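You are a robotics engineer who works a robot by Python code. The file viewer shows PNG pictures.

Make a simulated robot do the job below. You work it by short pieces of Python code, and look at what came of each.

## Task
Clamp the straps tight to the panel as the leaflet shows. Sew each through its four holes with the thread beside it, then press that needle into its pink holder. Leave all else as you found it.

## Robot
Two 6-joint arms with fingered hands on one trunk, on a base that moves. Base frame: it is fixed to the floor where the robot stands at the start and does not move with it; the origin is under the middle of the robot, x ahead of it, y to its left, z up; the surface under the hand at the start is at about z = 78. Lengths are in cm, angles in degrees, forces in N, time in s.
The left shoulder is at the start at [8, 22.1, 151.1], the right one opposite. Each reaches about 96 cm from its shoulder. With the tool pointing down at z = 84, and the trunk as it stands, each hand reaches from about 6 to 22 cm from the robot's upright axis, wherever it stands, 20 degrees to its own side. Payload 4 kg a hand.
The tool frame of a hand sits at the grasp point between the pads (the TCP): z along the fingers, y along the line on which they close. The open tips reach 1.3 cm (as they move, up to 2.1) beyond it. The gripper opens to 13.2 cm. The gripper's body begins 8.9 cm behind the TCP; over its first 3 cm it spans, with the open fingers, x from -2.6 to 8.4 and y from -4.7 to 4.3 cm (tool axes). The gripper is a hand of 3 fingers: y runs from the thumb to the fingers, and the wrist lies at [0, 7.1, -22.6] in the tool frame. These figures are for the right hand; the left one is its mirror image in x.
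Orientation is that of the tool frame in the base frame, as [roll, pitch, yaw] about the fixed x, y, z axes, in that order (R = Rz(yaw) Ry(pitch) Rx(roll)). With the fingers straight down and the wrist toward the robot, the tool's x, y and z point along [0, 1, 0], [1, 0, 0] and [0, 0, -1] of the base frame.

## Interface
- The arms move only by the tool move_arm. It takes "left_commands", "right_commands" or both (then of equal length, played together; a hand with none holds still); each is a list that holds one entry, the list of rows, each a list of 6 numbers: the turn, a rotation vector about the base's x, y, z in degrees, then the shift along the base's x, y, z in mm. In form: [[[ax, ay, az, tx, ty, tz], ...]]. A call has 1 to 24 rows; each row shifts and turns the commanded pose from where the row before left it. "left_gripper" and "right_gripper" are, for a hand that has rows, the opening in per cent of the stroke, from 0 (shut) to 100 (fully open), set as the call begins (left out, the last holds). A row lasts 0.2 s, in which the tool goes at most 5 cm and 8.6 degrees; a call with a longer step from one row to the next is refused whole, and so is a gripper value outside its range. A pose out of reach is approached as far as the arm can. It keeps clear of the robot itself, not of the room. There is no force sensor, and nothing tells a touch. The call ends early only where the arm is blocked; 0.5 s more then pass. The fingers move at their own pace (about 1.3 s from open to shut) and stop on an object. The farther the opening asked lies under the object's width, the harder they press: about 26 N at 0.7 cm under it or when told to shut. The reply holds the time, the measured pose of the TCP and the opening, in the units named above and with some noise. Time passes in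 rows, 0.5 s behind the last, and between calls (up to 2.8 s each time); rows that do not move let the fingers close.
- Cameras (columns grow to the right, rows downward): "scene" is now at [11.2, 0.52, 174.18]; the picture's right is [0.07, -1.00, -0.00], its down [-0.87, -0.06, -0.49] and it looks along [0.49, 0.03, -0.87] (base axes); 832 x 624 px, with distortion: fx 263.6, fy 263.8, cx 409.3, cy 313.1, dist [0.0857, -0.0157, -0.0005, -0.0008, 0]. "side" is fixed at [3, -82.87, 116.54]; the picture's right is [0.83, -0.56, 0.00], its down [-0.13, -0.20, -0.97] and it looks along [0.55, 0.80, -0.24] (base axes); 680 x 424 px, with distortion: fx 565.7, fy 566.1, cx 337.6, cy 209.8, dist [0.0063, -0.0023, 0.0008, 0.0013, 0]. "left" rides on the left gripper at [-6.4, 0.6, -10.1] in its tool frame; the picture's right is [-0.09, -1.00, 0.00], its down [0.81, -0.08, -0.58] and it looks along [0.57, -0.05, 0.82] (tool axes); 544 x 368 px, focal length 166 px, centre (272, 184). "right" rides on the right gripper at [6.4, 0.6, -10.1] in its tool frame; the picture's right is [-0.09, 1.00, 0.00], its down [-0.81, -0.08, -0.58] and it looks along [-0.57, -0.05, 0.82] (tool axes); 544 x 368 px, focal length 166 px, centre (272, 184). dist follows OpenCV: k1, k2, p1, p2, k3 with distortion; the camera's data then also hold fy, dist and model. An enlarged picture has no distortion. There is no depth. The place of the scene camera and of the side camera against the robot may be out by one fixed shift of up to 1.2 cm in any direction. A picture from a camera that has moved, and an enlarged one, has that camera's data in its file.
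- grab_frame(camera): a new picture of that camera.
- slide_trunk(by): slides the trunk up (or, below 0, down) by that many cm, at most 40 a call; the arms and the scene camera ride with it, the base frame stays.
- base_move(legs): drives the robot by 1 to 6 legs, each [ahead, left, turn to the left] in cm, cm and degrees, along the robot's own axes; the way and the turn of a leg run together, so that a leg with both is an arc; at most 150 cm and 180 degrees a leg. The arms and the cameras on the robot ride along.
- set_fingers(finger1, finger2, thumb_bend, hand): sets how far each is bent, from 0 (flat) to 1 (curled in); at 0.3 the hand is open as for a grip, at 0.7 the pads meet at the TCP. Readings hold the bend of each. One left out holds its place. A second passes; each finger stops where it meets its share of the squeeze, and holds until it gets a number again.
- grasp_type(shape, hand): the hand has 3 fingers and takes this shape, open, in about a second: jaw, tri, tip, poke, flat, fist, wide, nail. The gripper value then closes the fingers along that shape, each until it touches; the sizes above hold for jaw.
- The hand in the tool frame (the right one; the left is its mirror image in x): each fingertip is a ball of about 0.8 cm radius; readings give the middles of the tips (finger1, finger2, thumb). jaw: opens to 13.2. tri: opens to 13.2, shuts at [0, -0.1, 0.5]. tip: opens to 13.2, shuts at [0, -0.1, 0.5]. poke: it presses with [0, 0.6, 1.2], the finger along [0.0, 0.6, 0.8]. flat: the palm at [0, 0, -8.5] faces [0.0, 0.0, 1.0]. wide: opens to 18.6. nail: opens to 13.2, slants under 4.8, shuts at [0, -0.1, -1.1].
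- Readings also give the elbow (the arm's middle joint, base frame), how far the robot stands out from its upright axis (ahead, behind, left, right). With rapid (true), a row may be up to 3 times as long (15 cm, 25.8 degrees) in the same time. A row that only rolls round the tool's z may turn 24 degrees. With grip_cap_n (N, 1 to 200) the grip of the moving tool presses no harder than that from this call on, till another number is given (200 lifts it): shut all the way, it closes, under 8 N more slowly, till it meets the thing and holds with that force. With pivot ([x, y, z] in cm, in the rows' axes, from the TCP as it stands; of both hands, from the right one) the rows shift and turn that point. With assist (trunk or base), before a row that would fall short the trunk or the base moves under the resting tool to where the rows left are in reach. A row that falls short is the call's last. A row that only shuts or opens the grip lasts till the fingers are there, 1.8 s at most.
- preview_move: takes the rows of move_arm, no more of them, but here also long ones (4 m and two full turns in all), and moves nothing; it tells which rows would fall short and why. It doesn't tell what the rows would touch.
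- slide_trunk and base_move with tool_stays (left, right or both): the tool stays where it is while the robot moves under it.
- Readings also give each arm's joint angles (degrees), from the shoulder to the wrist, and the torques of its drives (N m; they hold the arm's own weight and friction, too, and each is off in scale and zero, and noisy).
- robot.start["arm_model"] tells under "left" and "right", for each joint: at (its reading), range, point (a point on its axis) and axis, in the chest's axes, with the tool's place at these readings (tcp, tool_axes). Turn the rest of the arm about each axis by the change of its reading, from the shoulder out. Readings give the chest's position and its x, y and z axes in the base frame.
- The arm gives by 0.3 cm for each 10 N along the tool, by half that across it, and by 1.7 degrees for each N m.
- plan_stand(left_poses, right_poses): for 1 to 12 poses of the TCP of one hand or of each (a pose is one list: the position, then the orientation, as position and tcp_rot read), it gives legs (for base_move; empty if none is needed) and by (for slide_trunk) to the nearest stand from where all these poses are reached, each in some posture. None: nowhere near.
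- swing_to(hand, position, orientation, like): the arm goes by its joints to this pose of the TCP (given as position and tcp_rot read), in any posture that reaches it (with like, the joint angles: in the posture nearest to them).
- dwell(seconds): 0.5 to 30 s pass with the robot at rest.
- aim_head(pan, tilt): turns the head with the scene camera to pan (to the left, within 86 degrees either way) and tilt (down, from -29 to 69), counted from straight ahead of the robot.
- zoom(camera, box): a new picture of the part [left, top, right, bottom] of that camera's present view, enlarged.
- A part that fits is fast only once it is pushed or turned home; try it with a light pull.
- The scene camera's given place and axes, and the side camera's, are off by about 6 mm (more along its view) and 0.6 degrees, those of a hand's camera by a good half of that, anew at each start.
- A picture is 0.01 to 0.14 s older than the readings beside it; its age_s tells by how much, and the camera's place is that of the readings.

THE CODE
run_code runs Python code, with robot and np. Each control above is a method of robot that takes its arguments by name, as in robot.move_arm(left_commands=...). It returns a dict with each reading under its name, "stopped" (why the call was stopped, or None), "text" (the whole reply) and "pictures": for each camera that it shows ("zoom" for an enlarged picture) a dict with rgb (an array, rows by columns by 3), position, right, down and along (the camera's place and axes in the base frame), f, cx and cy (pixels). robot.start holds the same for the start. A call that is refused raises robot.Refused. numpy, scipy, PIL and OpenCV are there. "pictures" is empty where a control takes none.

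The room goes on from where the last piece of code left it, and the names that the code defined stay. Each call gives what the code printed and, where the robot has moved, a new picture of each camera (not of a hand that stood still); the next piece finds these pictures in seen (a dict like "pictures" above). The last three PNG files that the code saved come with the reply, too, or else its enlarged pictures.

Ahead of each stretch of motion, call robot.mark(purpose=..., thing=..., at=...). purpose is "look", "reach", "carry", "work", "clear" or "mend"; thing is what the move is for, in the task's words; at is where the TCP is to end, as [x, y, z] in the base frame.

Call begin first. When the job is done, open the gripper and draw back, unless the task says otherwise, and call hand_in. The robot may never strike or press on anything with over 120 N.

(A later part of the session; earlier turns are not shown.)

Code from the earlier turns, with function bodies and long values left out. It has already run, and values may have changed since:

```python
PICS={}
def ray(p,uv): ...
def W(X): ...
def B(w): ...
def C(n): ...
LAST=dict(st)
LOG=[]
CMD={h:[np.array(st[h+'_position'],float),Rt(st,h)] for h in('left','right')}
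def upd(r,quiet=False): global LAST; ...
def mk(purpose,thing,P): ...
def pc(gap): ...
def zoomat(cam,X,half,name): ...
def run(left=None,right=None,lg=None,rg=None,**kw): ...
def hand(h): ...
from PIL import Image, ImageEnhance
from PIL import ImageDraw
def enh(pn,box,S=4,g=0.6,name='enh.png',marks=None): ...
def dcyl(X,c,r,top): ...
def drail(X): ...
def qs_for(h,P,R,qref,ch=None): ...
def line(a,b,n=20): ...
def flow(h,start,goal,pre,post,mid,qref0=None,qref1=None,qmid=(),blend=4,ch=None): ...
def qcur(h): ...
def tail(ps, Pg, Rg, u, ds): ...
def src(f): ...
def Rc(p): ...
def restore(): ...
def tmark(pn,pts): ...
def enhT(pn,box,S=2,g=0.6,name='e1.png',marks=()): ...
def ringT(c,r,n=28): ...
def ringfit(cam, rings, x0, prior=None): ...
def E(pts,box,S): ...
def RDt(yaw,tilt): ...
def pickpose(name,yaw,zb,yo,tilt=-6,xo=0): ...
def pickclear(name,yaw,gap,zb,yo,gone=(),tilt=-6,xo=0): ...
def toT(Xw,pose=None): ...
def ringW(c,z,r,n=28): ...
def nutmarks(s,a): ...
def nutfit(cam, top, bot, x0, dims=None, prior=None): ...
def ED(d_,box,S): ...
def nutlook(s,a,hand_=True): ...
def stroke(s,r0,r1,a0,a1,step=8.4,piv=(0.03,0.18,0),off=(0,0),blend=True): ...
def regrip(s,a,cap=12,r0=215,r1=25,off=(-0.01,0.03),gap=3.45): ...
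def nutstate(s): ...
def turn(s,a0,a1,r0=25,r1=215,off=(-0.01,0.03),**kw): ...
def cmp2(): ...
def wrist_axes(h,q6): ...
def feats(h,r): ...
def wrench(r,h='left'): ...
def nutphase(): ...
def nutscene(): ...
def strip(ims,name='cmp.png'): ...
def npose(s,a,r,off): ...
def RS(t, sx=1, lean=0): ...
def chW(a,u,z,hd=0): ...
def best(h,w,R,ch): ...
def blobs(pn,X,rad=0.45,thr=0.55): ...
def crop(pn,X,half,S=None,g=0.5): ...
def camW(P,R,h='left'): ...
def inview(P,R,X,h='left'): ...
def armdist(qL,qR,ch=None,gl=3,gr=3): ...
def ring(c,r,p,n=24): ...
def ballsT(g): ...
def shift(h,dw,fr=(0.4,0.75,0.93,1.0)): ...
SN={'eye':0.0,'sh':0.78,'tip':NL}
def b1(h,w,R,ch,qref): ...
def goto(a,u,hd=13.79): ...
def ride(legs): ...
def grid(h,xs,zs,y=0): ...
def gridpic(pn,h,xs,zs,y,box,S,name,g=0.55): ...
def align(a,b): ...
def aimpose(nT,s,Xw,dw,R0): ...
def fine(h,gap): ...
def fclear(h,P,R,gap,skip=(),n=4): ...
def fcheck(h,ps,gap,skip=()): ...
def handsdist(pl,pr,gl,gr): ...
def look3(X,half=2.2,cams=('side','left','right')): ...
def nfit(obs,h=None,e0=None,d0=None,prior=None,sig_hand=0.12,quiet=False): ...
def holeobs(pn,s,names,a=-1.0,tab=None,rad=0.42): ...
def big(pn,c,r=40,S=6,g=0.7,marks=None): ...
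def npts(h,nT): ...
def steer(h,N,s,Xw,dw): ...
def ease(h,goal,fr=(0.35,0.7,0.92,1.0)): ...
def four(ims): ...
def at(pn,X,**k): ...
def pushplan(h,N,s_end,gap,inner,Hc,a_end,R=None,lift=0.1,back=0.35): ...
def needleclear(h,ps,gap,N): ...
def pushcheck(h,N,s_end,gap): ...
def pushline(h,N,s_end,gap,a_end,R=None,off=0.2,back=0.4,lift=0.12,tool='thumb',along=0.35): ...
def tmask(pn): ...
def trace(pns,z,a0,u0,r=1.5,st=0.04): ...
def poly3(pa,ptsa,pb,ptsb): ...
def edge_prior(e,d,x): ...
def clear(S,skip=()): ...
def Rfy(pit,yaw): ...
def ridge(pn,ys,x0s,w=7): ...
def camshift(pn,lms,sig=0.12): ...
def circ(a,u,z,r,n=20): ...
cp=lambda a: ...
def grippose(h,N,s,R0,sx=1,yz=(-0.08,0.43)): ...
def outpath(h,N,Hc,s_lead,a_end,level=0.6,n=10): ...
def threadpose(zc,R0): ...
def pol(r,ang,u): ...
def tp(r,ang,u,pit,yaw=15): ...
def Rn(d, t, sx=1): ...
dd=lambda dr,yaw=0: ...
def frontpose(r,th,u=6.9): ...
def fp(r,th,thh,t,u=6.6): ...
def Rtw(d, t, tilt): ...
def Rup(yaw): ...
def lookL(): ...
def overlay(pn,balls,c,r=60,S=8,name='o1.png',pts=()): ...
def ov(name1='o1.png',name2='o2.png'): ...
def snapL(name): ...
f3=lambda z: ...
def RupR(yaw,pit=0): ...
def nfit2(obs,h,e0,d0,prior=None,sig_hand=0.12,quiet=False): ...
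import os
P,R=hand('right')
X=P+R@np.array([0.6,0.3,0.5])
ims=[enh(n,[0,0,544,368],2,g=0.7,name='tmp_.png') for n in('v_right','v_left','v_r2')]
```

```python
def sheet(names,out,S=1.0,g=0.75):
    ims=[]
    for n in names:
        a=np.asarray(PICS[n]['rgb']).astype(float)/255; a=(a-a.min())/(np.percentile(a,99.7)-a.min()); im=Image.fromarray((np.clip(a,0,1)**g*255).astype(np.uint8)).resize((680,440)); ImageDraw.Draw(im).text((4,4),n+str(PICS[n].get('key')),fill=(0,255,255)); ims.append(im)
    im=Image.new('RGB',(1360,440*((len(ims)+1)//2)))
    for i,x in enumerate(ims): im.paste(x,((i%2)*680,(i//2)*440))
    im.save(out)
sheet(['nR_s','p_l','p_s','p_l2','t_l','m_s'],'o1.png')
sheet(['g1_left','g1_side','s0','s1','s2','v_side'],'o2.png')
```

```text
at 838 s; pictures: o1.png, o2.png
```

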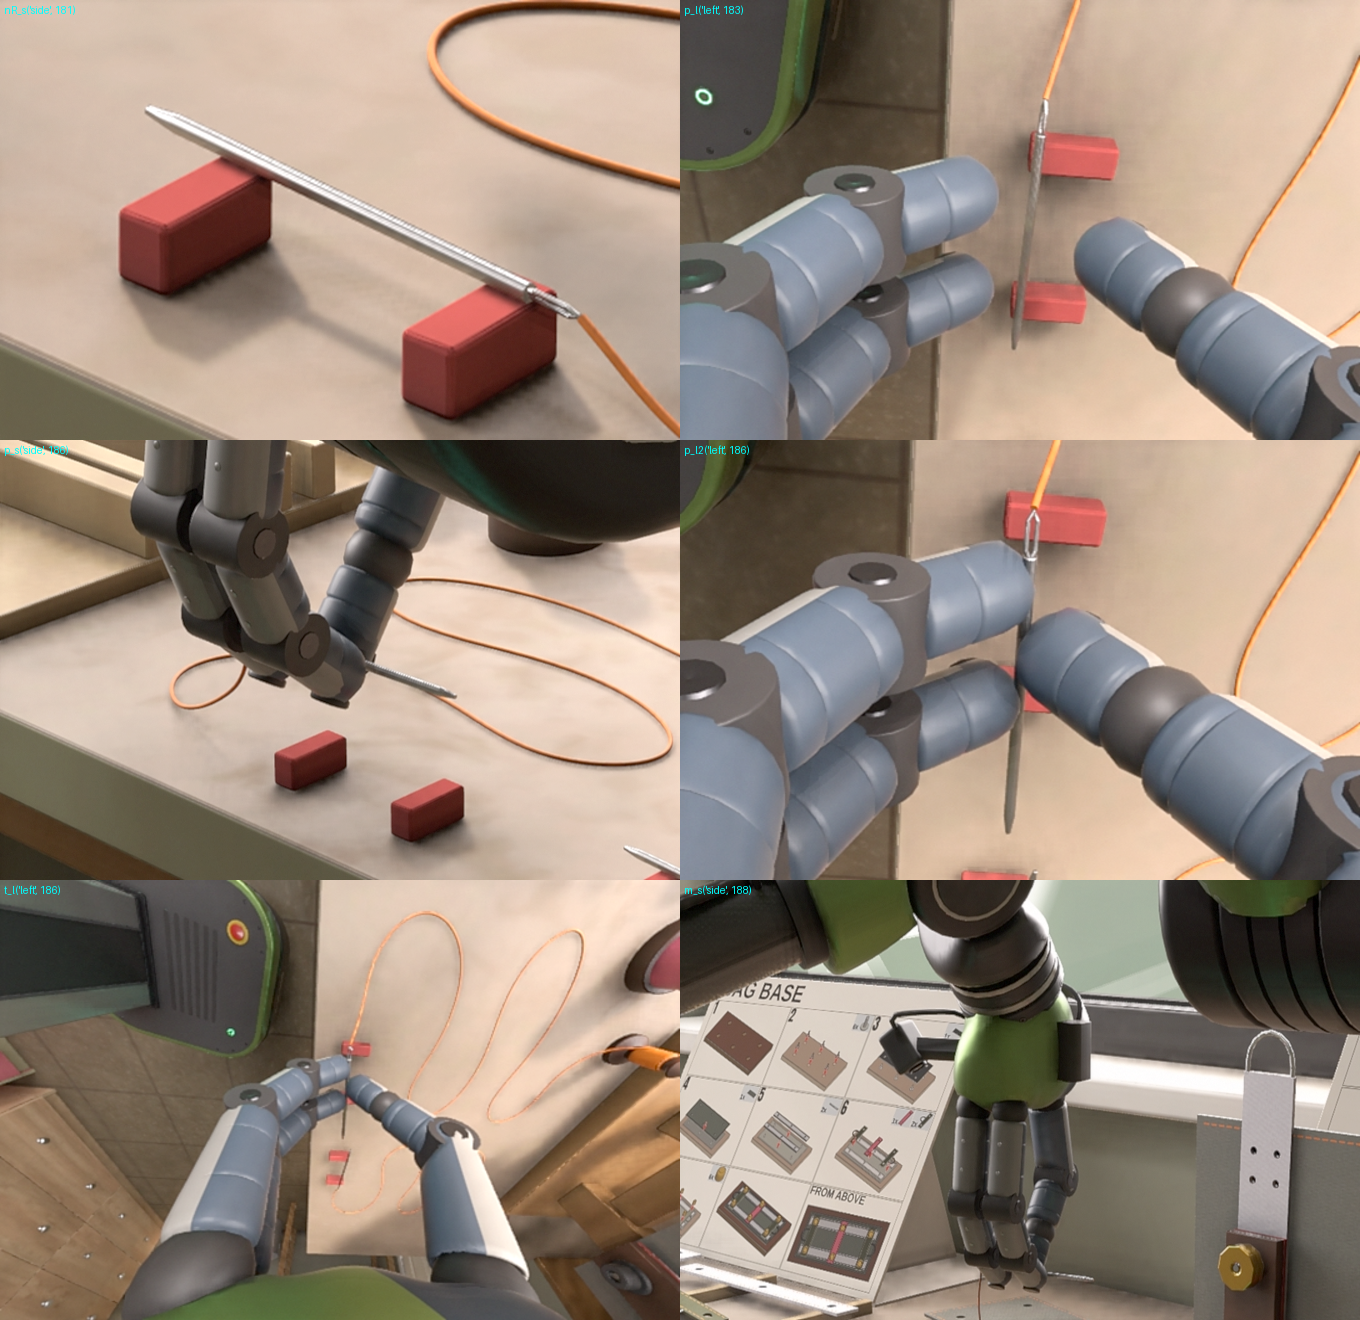

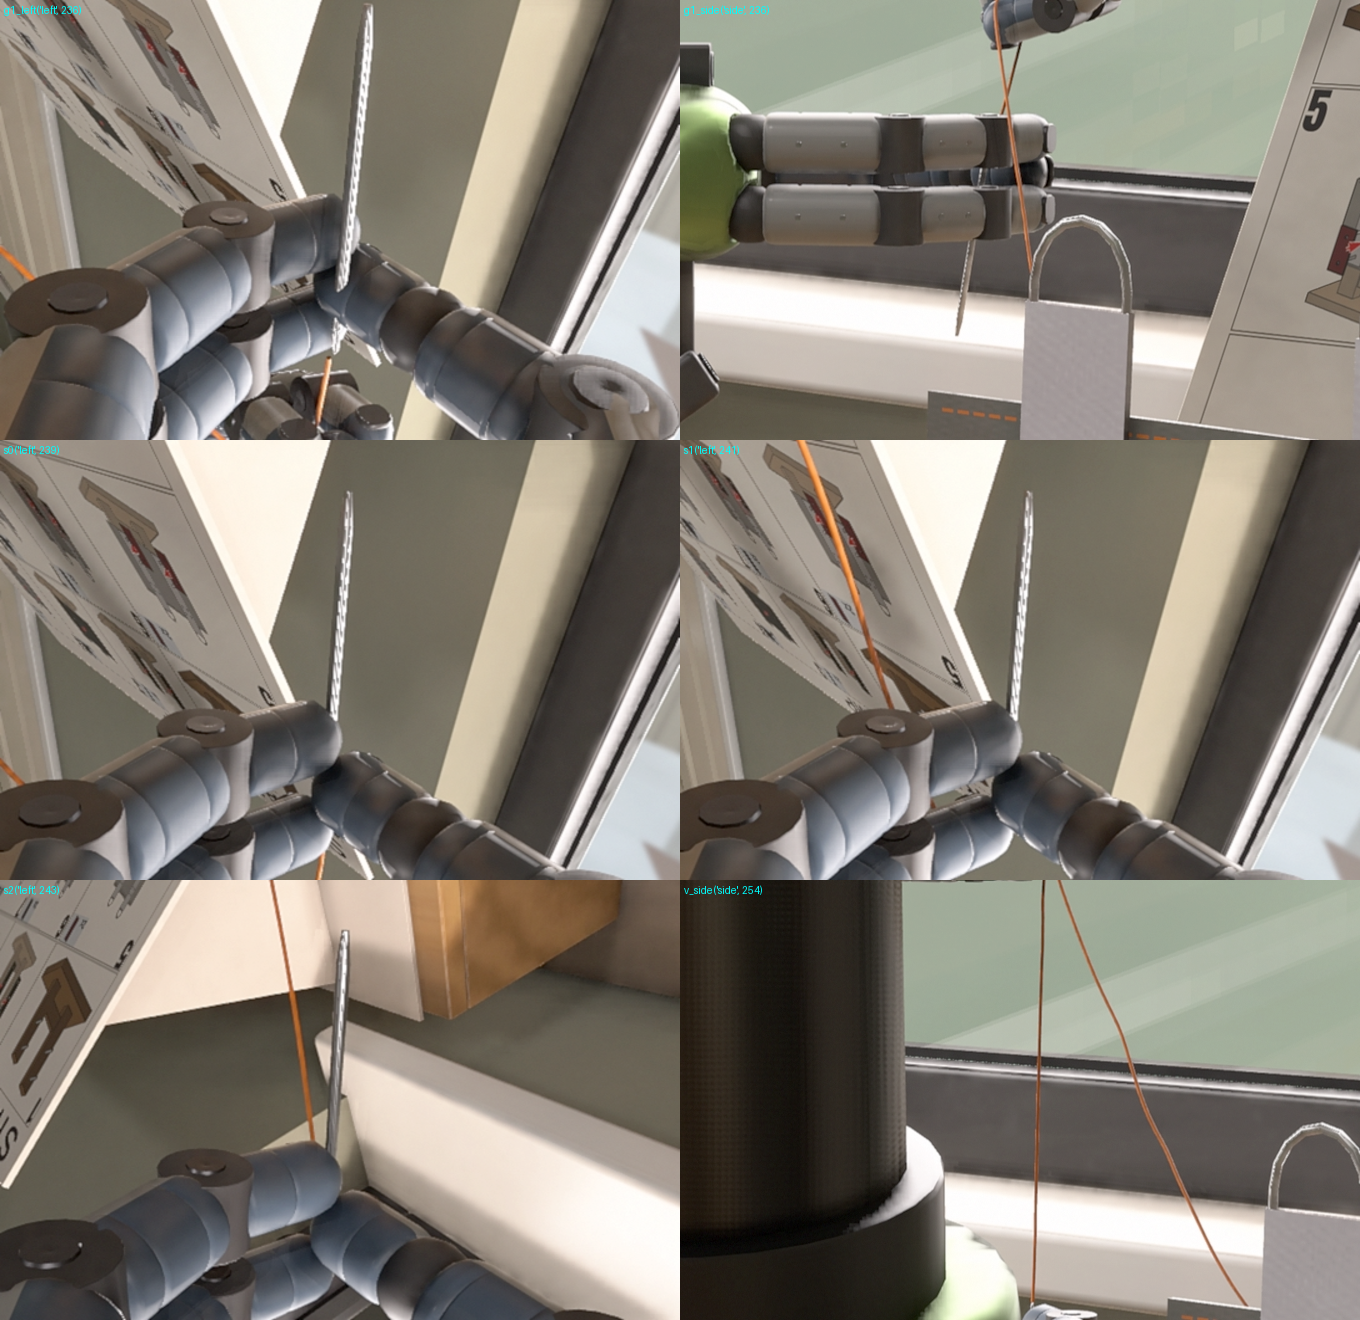

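```python
f=np.array(LAST['right_fingertips'])
def h2(u,v): return np.array([(u+0.5)/2-0.5,(v+0.5)/2-0.5])
obs=[('v_right','eye',h2(507,36)),('v_right','on',h2(540,145)),('v_right','on',h2(640,470)),('v_right','on',h2(655,510)),('v_r2','tip',h2(637,433)),('v_r2','on',h2(596,150)),
     ('v_left','eye',h2(490,232)),('v_left','on',h2(486,268)),('v_left','on',h2(477,400)),
     ('v_left',('rim','right',f[0]),h2(490,362)),('v_left',('rim','right',f[0]),h2(555,438)),('v_left',('rim','right',f[0]),h2(510,415)),('v_left',('rim','right',f[2]),h2(448,470)),('v_left',('rim','right',f[2]),h2(470,416)),
     ('v_right',('rim','right',f[0]),h2(425,290)),('v_right',('rim','right',f[0]),h2(450,372)),('v_right',('rim','right',f[0]),h2(460,200))]
print(SN)
N3=nfit2(obs,'right',B([4.3,20.5,99.3]),np.array([0,0,-1.]))
pt=[('v_right',h2(518,36)),('v_left',h2(443,195))]
A_=[];b_=[]
for pn,uv in pt:
    o,v=ray(C(pn),uv); o=o+N3['off'][C(pn)['cam']]; M=np.eye(3)-np.outer(v,v); A_.append(M); b_.append(M@o)
Xt=np.linalg.lstsq(np.vstack(A_),np.concatenate(b_),rcond=None)[0]; print('thread end',W(Xt),W(Xt)-W(N3['e']))
print(W(hand('right')[0]),W(hand('left')[0]))
```

```text
{'eye': 0.0, 'sh': 0.78, 'tip': 7.2}
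eye [ 4.76 20.95 99.6 ] tip [ 5.97 20.42 92.52] dir [0.168, -0.074, -0.983] 
  offs L [ 0.15 -0.1  -0.27] R [-0.15  0.1   0.27] 
  res [ 6.1 -6.   4.2 -5.9 -8.5 12.8  3.  -1.9  0.6  8.8  0.7 -8.5  2.   6.2  5.3  0.1  1.3  3.7  5.5  0. ]
   right tool: eye [2.44 0.3  1.36] tip [-4.63  1.37  2.27] | at x=-1.2,0,1.2 (y,z): [[0.85, 1.83], [0.67, 1.67], [0.49, 1.52]] s0 2.48 sd [0.01 0.01 0.02]
thread end [ 5.56 21.12 99.37] [ 0.8   0.17 -0.23]
[ 3.52 20.66 96.9 ] [  2.68  21.22 114.67]
at 838 s; pictures: none, as the robot has not moved
```

```python
bx=PICS['v_left']['box']; ims=[]
for i in range(12):
    r=robot.zoom(camera='left',box=[float(b) for b in bx]); a=r['pictures']['zoom']['rgb']
    im=Image.fromarray(a).crop((130,0,370,300)).resize((320,400)); ImageDraw.Draw(im).text((4,4),str(r.get('t'))+' '+str(r['pictures']['zoom'].get('age_s')),fill=(0,255,255)); ims.append(im)
im=Image.new('RGB',(1280,1200))
for i,x in enumerate(ims): im.paste(x,((i%4)*320,(i//4)*400))
im.save('o1.png'); print(r['text'],r.keys())
```

```text
6.00 times; it has an f, cx and cy of its own dict_keys(['stopped', 'text', '6.00 times; it has an f, cx and cy of its own', 'pictures'])
at 842 s; pictures: o1.png
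```

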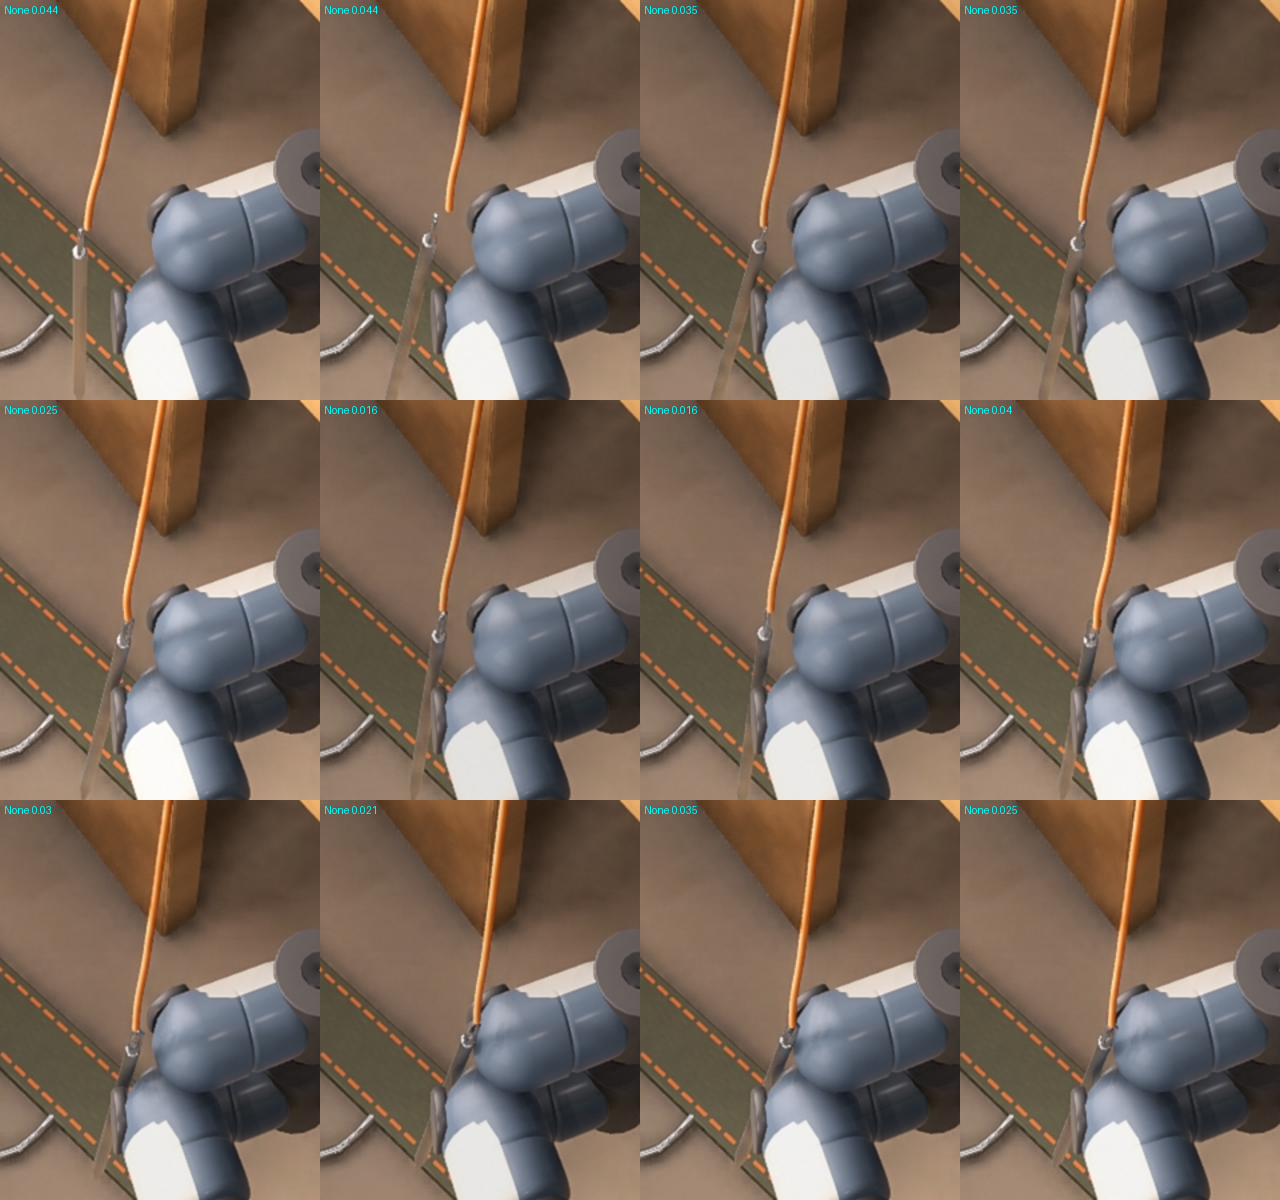

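```python
def burst(cam,bx,crop,n=12,size=(320,400),out='o1.png',cols=4):
    ims=[];raw=[]
    for i in range(n):
        r=robot.zoom(camera=cam,box=[float(b) for b in bx]); a=r['pictures']['zoom']['rgb']; raw.append(a)
        im=Image.fromarray(a).crop(crop).resize(size); ImageDraw.Draw(im).text((4,4),str(i),fill=(0,255,255)); ims.append(im)
    im=Image.new('RGB',(size[0]*cols,size[1]*(-(-n//cols))))
    for i,x in enumerate(ims): im.paste(x,((i%cols)*size[0],(i//cols)*size[1]))
    im.save(out); return raw
raw=burst('left',bx,(150,40,330,280),n=18,size=(240,320),cols=6)
```

```text
at 847 s; pictures: o1.png
```

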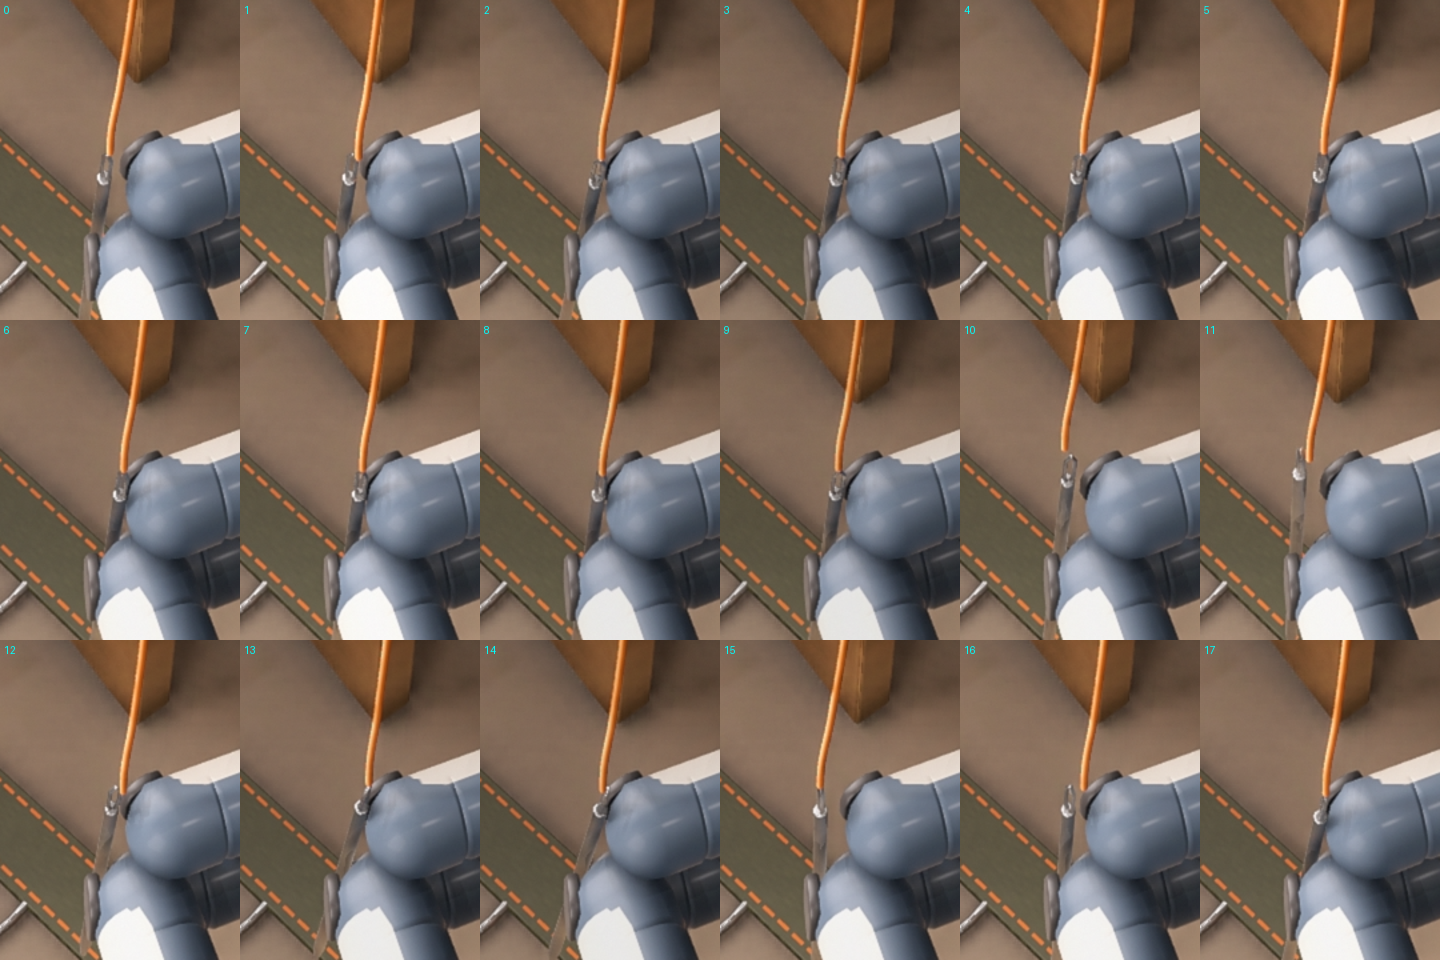

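```python
mk('mend','left needle',CMD['right'][0])
run(right=[tuple(CMD['right'])],rg=pc(1.6))
print(LAST['right_fingertips'])
raw=burst('left',bx,(170,40,350,280),n=24,size=(240,320),cols=6)
```

```text
[[1.21, 1.64, 0.45], [-1.16, 1.57, 0.47], [-0.04, -1.7, 0.42]]
at 850 s; pictures: scene, right, side, o1.png
```

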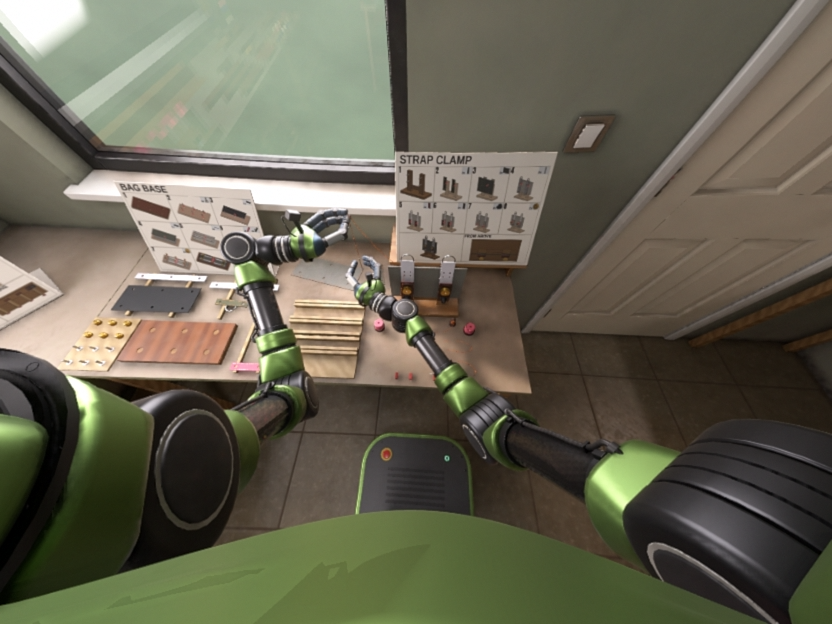

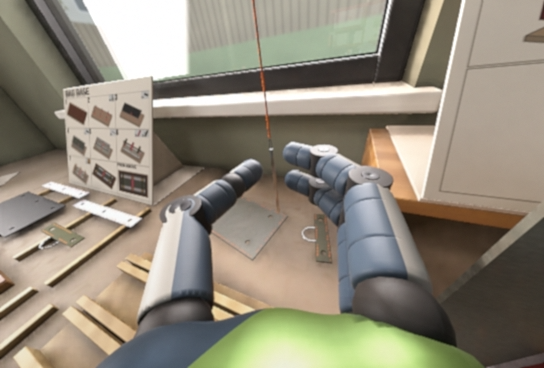

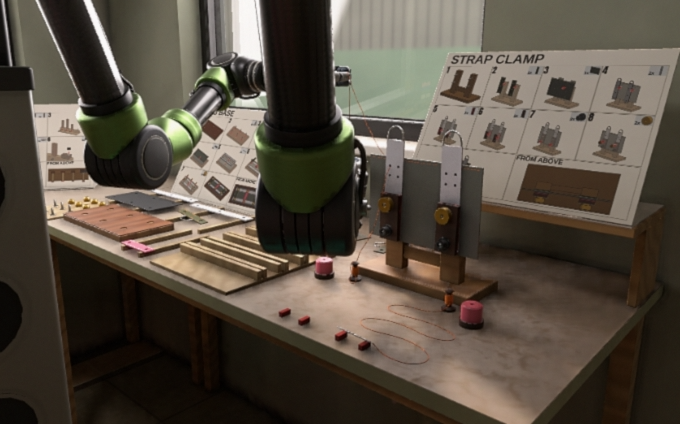

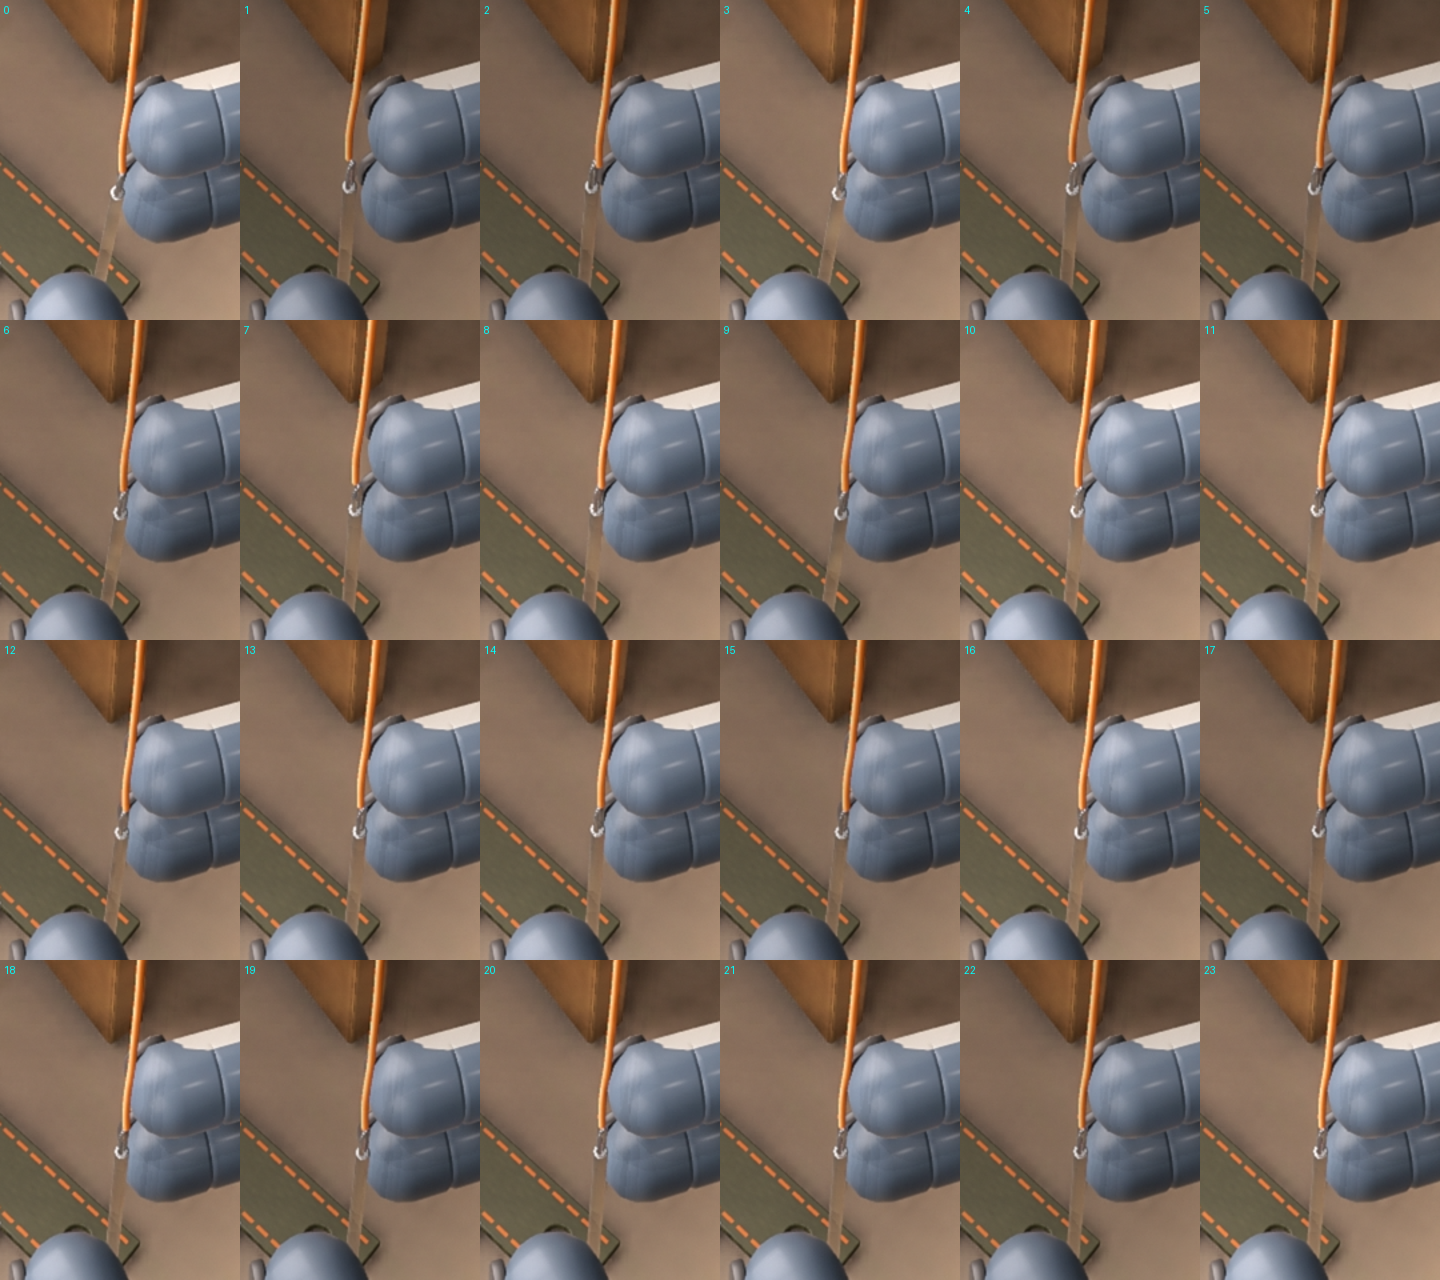

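```python
def track(n):
    out=[]
    for i in range(n):
        a=robot.zoom(camera='left',box=[float(b) for b in bx])['pictures']['zoom']['rgb'].astype(float)
        o=np.clip(a[...,0]-a[...,2]-90,0,None)[110:200,220:300]
        rows=np.where(o.sum(1)>20)[0]
        r0=rows.max(); w=o[r0-10:r0-2].sum(0); out.append((220+(w*np.arange(80)).sum()/w.sum(),110+r0))
    return np.array(out),a
tr,a=track(50); print(tr[:,0].round(1).tolist()); print(tr[:,1].tolist())
Image.fromarray(a).resize((1088,736),Image.BICUBIC).save('o1.png')
```

```text
[261.0, 261.0, 261.0, 261.0, 261.0, 261.0, 261.0, 261.0, 261.0, 261.0, 261.0, 261.3, 261.0, 261.0, 261.0, 261.0, 261.1, 261.0, 261.0, 261.0, 261.0, 261.0, 261.0, 261.0, 261.0, 261.0, 261.0, 261.0, 261.0, 261.0, 261.0, 261.0, 261.0, 261.1, 261.0, 261.0, 261.0, 261.0, 261.0, 261.0, 261.0, 261.0, 261.0, 261.0, 261.0, 261.1, 261.0, 261.0, 261.0, 261.0]
[165.0, 165.0, 165.0, 165.0, 165.0, 165.0, 165.0, 165.0, 165.0, 165.0, 165.0, 165.0, 165.0, 165.0, 165.0, 165.0, 165.0, 165.0, 165.0, 165.0, 165.0, 165.0, 165.0, 165.0, 165.0, 165.0, 165.0, 165.0, 165.0, 165.0, 165.0, 165.0, 165.0, 165.0, 165.0, 165.0, 165.0, 165.0, 165.0, 165.0, 165.0, 165.0, 165.0, 165.0, 165.0, 165.0, 165.0, 165.0, 165.0, 165.0]
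Traceback (most recent call last):
  File "code382", line 10, in <module>
    Image.fromarray(a).resize((1088,736),Image.BICUBIC).save('o1.png')
    ~~~~~~~~~~~~~~~^^^
TypeError: Cannot handle this data type: (1, 1, 3), <f8
at 850 s; pictures: 1649_zoom.png, 1650_zoom.png, 1651_zoom.png
```

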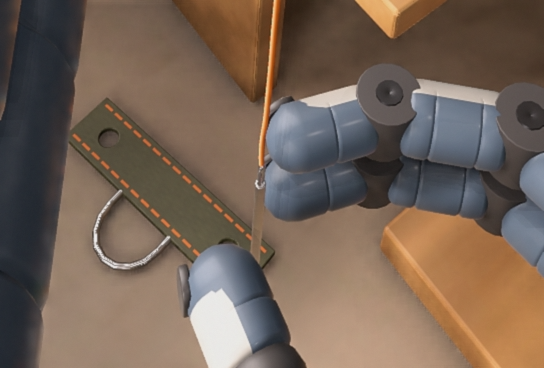

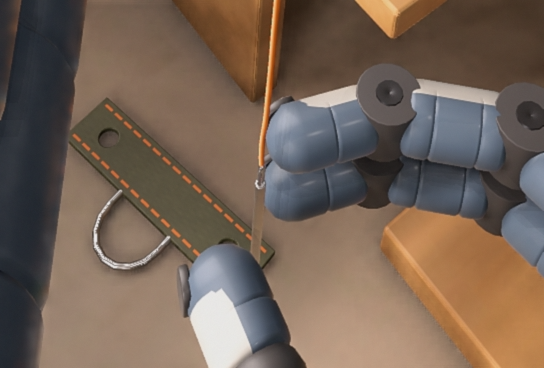

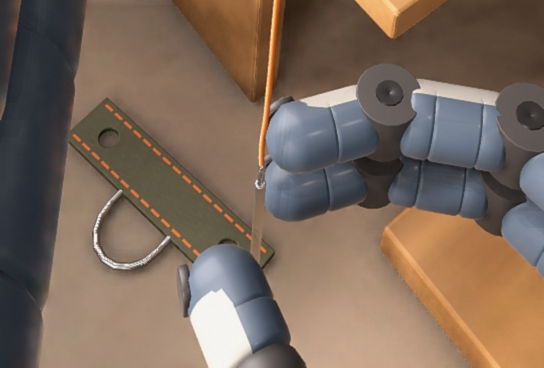

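```python
P,R=hand('right')
X=P+R@np.array([0.3,0.0,0.5])
zoomat('right',X,2.6,'v_right'); zoomat('left',X,2.0,'v_left'); zoomat('right',P+R@np.array([-3.0,0.0,0.5]),2.6,'v_r2')
ims=[enh(n,[0,0,544,368],2,g=0.7,name='tmp_.png') for n in('v_right','v_left','v_r2')]
os.remove('tmp_.png')
for i,im in enumerate(ims): im.save(f'o{i+1}.png')
```

```text
at 850 s; pictures: o1.png, o2.png, o3.png
```

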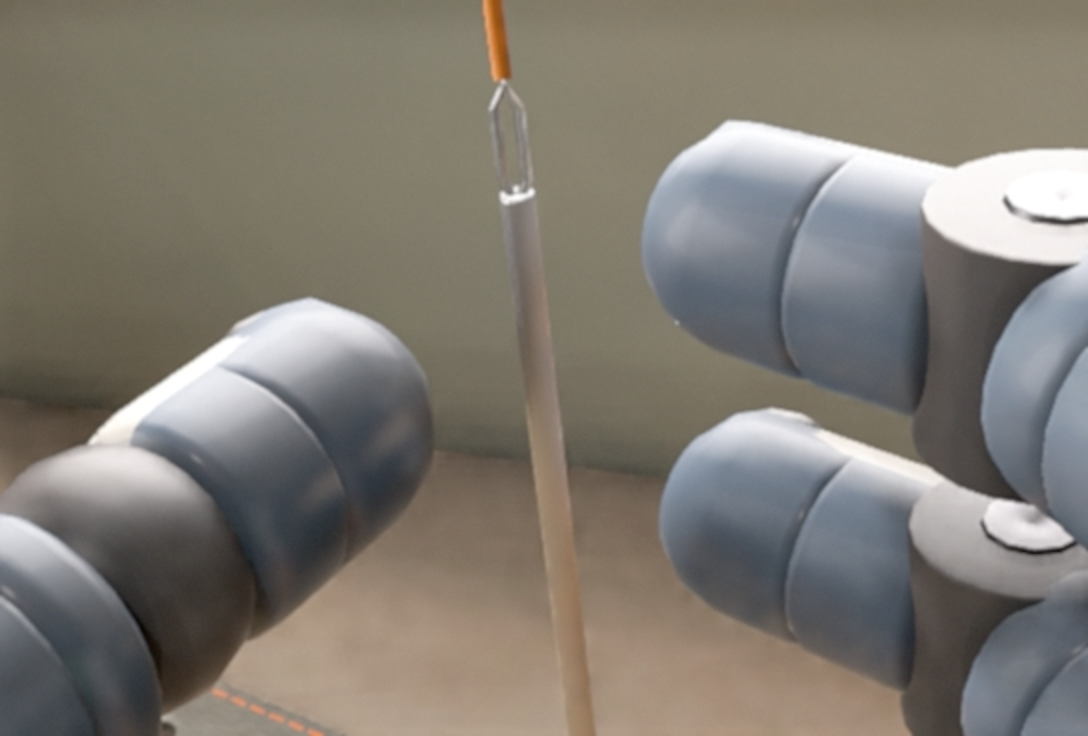

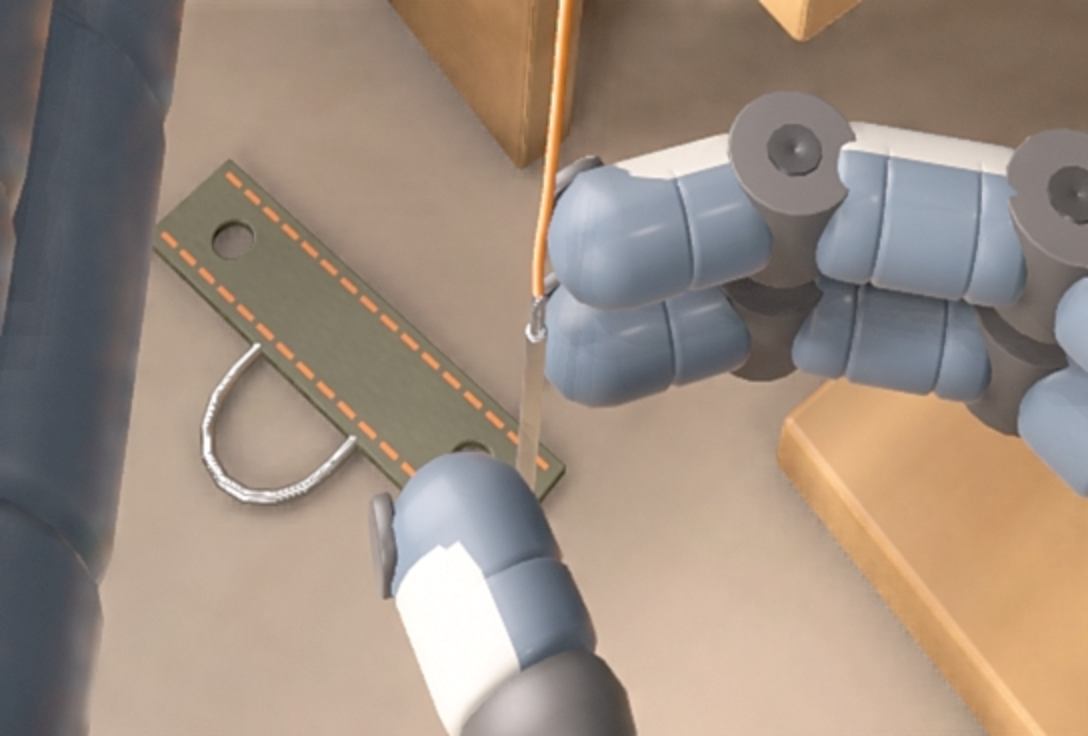

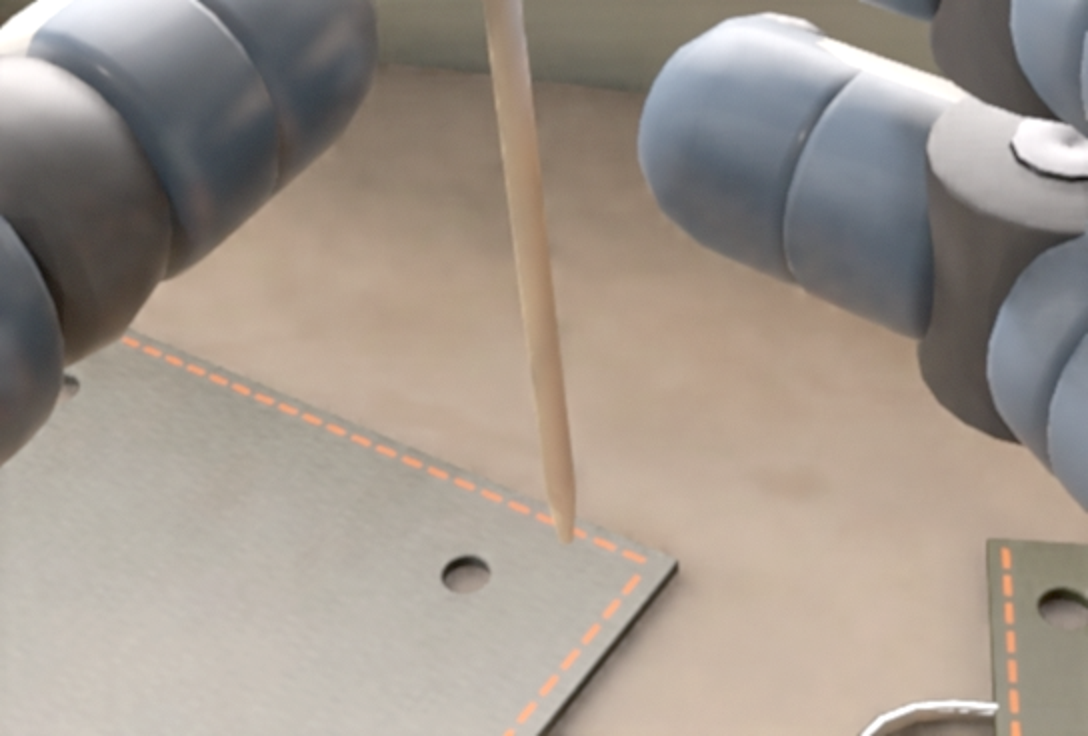

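```python
from scipy.ndimage import map_coordinates, gaussian_filter
def edgepts(pn,c,r,a0,a1,n=14,w=6):
    a=np.asarray(PICS[pn]['rgb']).astype(float); ch=gaussian_filter(a[...,2]-a[...,0],0.7); out=[]
    for t in np.radians(np.linspace(a0,a1,n)):
        s=np.arange(r-w,r+w,0.1); d=np.array([np.cos(t),np.sin(t)]); q=np.array(c)+s[:,None]*d
        v=map_coordinates(ch,[q[:,1],q[:,0]],order=3); g=-np.gradient(v); out.append(q[g.argmax()])
    return np.array(out)
def circ(pts):
    A_=np.c_[2*pts,np.ones(len(pts))]; x=np.linalg.lstsq(A_,(pts**2).sum(1),rcond=None)[0]; r=np.sqrt(x[2]+x[0]**2+x[1]**2); return x[:2],r,np.std(np.linalg.norm(pts-x[:2],axis=1))
EP={}
EP['l1']=edgepts('v_left',h2(622,237),36,140,200,w=4)
EP['l2']=edgepts('v_left',h2(613,338),34,85,170)
EP['lt']=edgepts('v_left',h2(470,528),38,205,350)
EP['r1']=edgepts('v_right',h2(745,245),52,120,235,w=9)
EP['r2']=edgepts('v_right',h2(760,515),50,120,235,w=9)
EP['rt']=edgepts('v_right',h2(320,415),56,-70,40,w=9)
for k,v in EP.items(): print(k,circ(v))
ims=[]
for pn,ks in(('v_left',('l1','l2','lt')),('v_right',('r1','r2','rt'))):
    im=Image.fromarray(PICS[pn]['rgb']).resize((1088,736),Image.BICUBIC); d=ImageDraw.Draw(im)
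    for k in ks:
        for q in (EP[k]+0.5)*2: d.ellipse([q[0]-1.5,q[1]-1.5,q[0]+1.5,q[1]+1.5],fill=(0,255,0))
    ims.append(im)
ims[0].save('o1.png'); ims[1].save('o2.png')
f=np.array(LAST['right_fingertips'])
obs=[('v_right','eye',h2(503,80)),('v_right','sh',h2(518,197)),('v_right','on',h2(579,720)),('v_r2','tip',h2(566,543)),
     ('v_left','eye',h2(539,298)),('v_left','sh',h2(535,332)),('v_left','on',h2(527,460))]
for k,i in(('1',0),('2',1),('t',2)):
    obs+=[('v_left',('rim','right',f[i]),q,2.0) for q in EP['l'+k]]
N3=nfit2(obs,'right',B([3.9,20.9,99.3]),np.array([0,0,-1.]))
```

```text
l1 (array([299.09, 120.46]), np.float64(27.014631453858048), np.float64(0.7028351302399344))
l2 (array([297.97, 176.98]), np.float64(26.312759839634467), np.float64(0.554597205467831))
lt (array([233.15, 264.33]), np.float64(38.400833525005915), np.float64(0.5114335968504395))
r1 (array([379.2 , 119.91]), np.float64(58.82910645907839), np.float64(0.3655863069272982))
r2 (array([380.2 , 258.06]), np.float64(50.97986549849816), np.float64(0.3220994725060889))
rt (array([154.57, 212.53]), np.float64(61.86995111185638), np.float64(0.5817497164507648))
eye [ 4.03 20.93 99.09] tip [ 4.02 20.92 91.89] dir [-0.001, -0.002, -1.0] 
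  offs L [-0.03 -0.02  0.22] R [ 0.03  0.02 -0.22] 
  res [-0.4  1.5 -1.1 -1.   0.1  0.1  0.4  0.5 -1.5  0.9 -0.8 -0.9  0.4  1.5  1.3  1.2  1.1  1.9  1.6  1.3  1.   0.7  0.5  0.3  0.2  0.2  0.5  0.4  0.1
  0.1 -0.1 -0.1 -0.1 -0.1 -0.3 -0.3 -0.2 -0.8 -1.6 -2.2  0.3  0.5  0.7  0.7  0.7  0.5  0.5  0.7  1.   1.6  1.6  1.7  2.5  3. ]
   right tool: eye [ 2.41 -0.1   0.53] tip [-4.79  0.04  0.5 ] | at x=-1.2,0,1.2 (y,z): [[-0.03, 0.52], [-0.05, 0.52], [-0.07, 0.53]] s0 2.41 sd [0.01 0.01 0.02]
at 850 s; pictures: o1.png, o2.png
```

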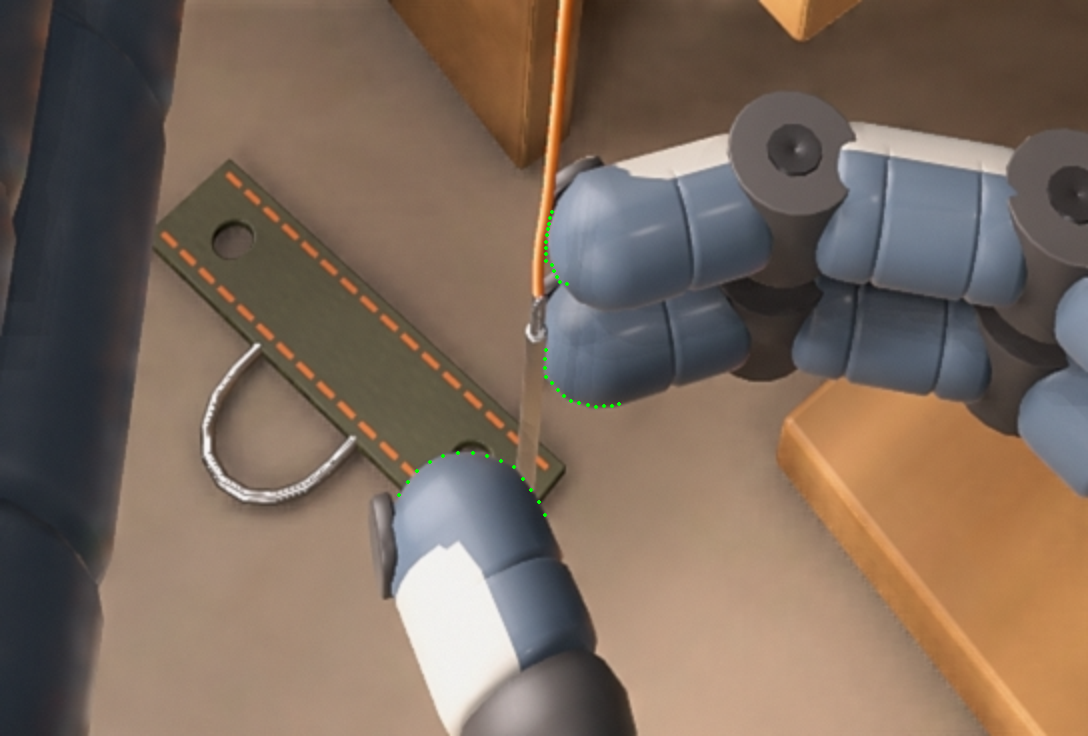

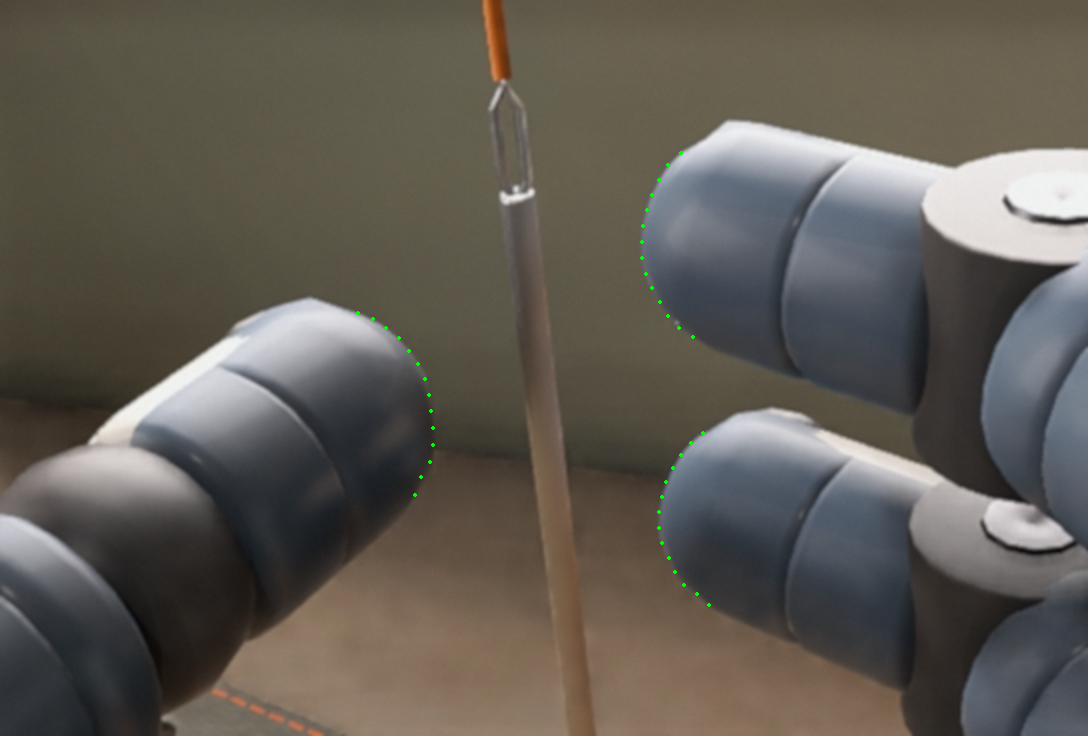

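```python
def sf(h,a,b,c):
    r=robot.set_fingers(finger1=a,finger2=b,thumb_bend=c,hand=h); upd(r); f=np.array(r[h+'_fingertips'])
    print('t',r['t'],r[h+'_bend'],f.tolist(),'D %.2f'%((f[0,1]+f[1,1])/2-f[2,1])); return r
mk('reach','left needle',CMD['right'][0])
sf('right',0.675,0.675,0.70)
raw=burst('left',bx,(190,90,350,303),n=24,size=(240,320),cols=6)
```

```text
t 850.5 [0.67, 0.67, 0.7] [[1.19, 1.35, 0.41], [-1.21, 1.3, 0.5], [0.01, -0.84, 0.41]] D 2.17
at 853 s; pictures: scene, right, side, o1.png
```

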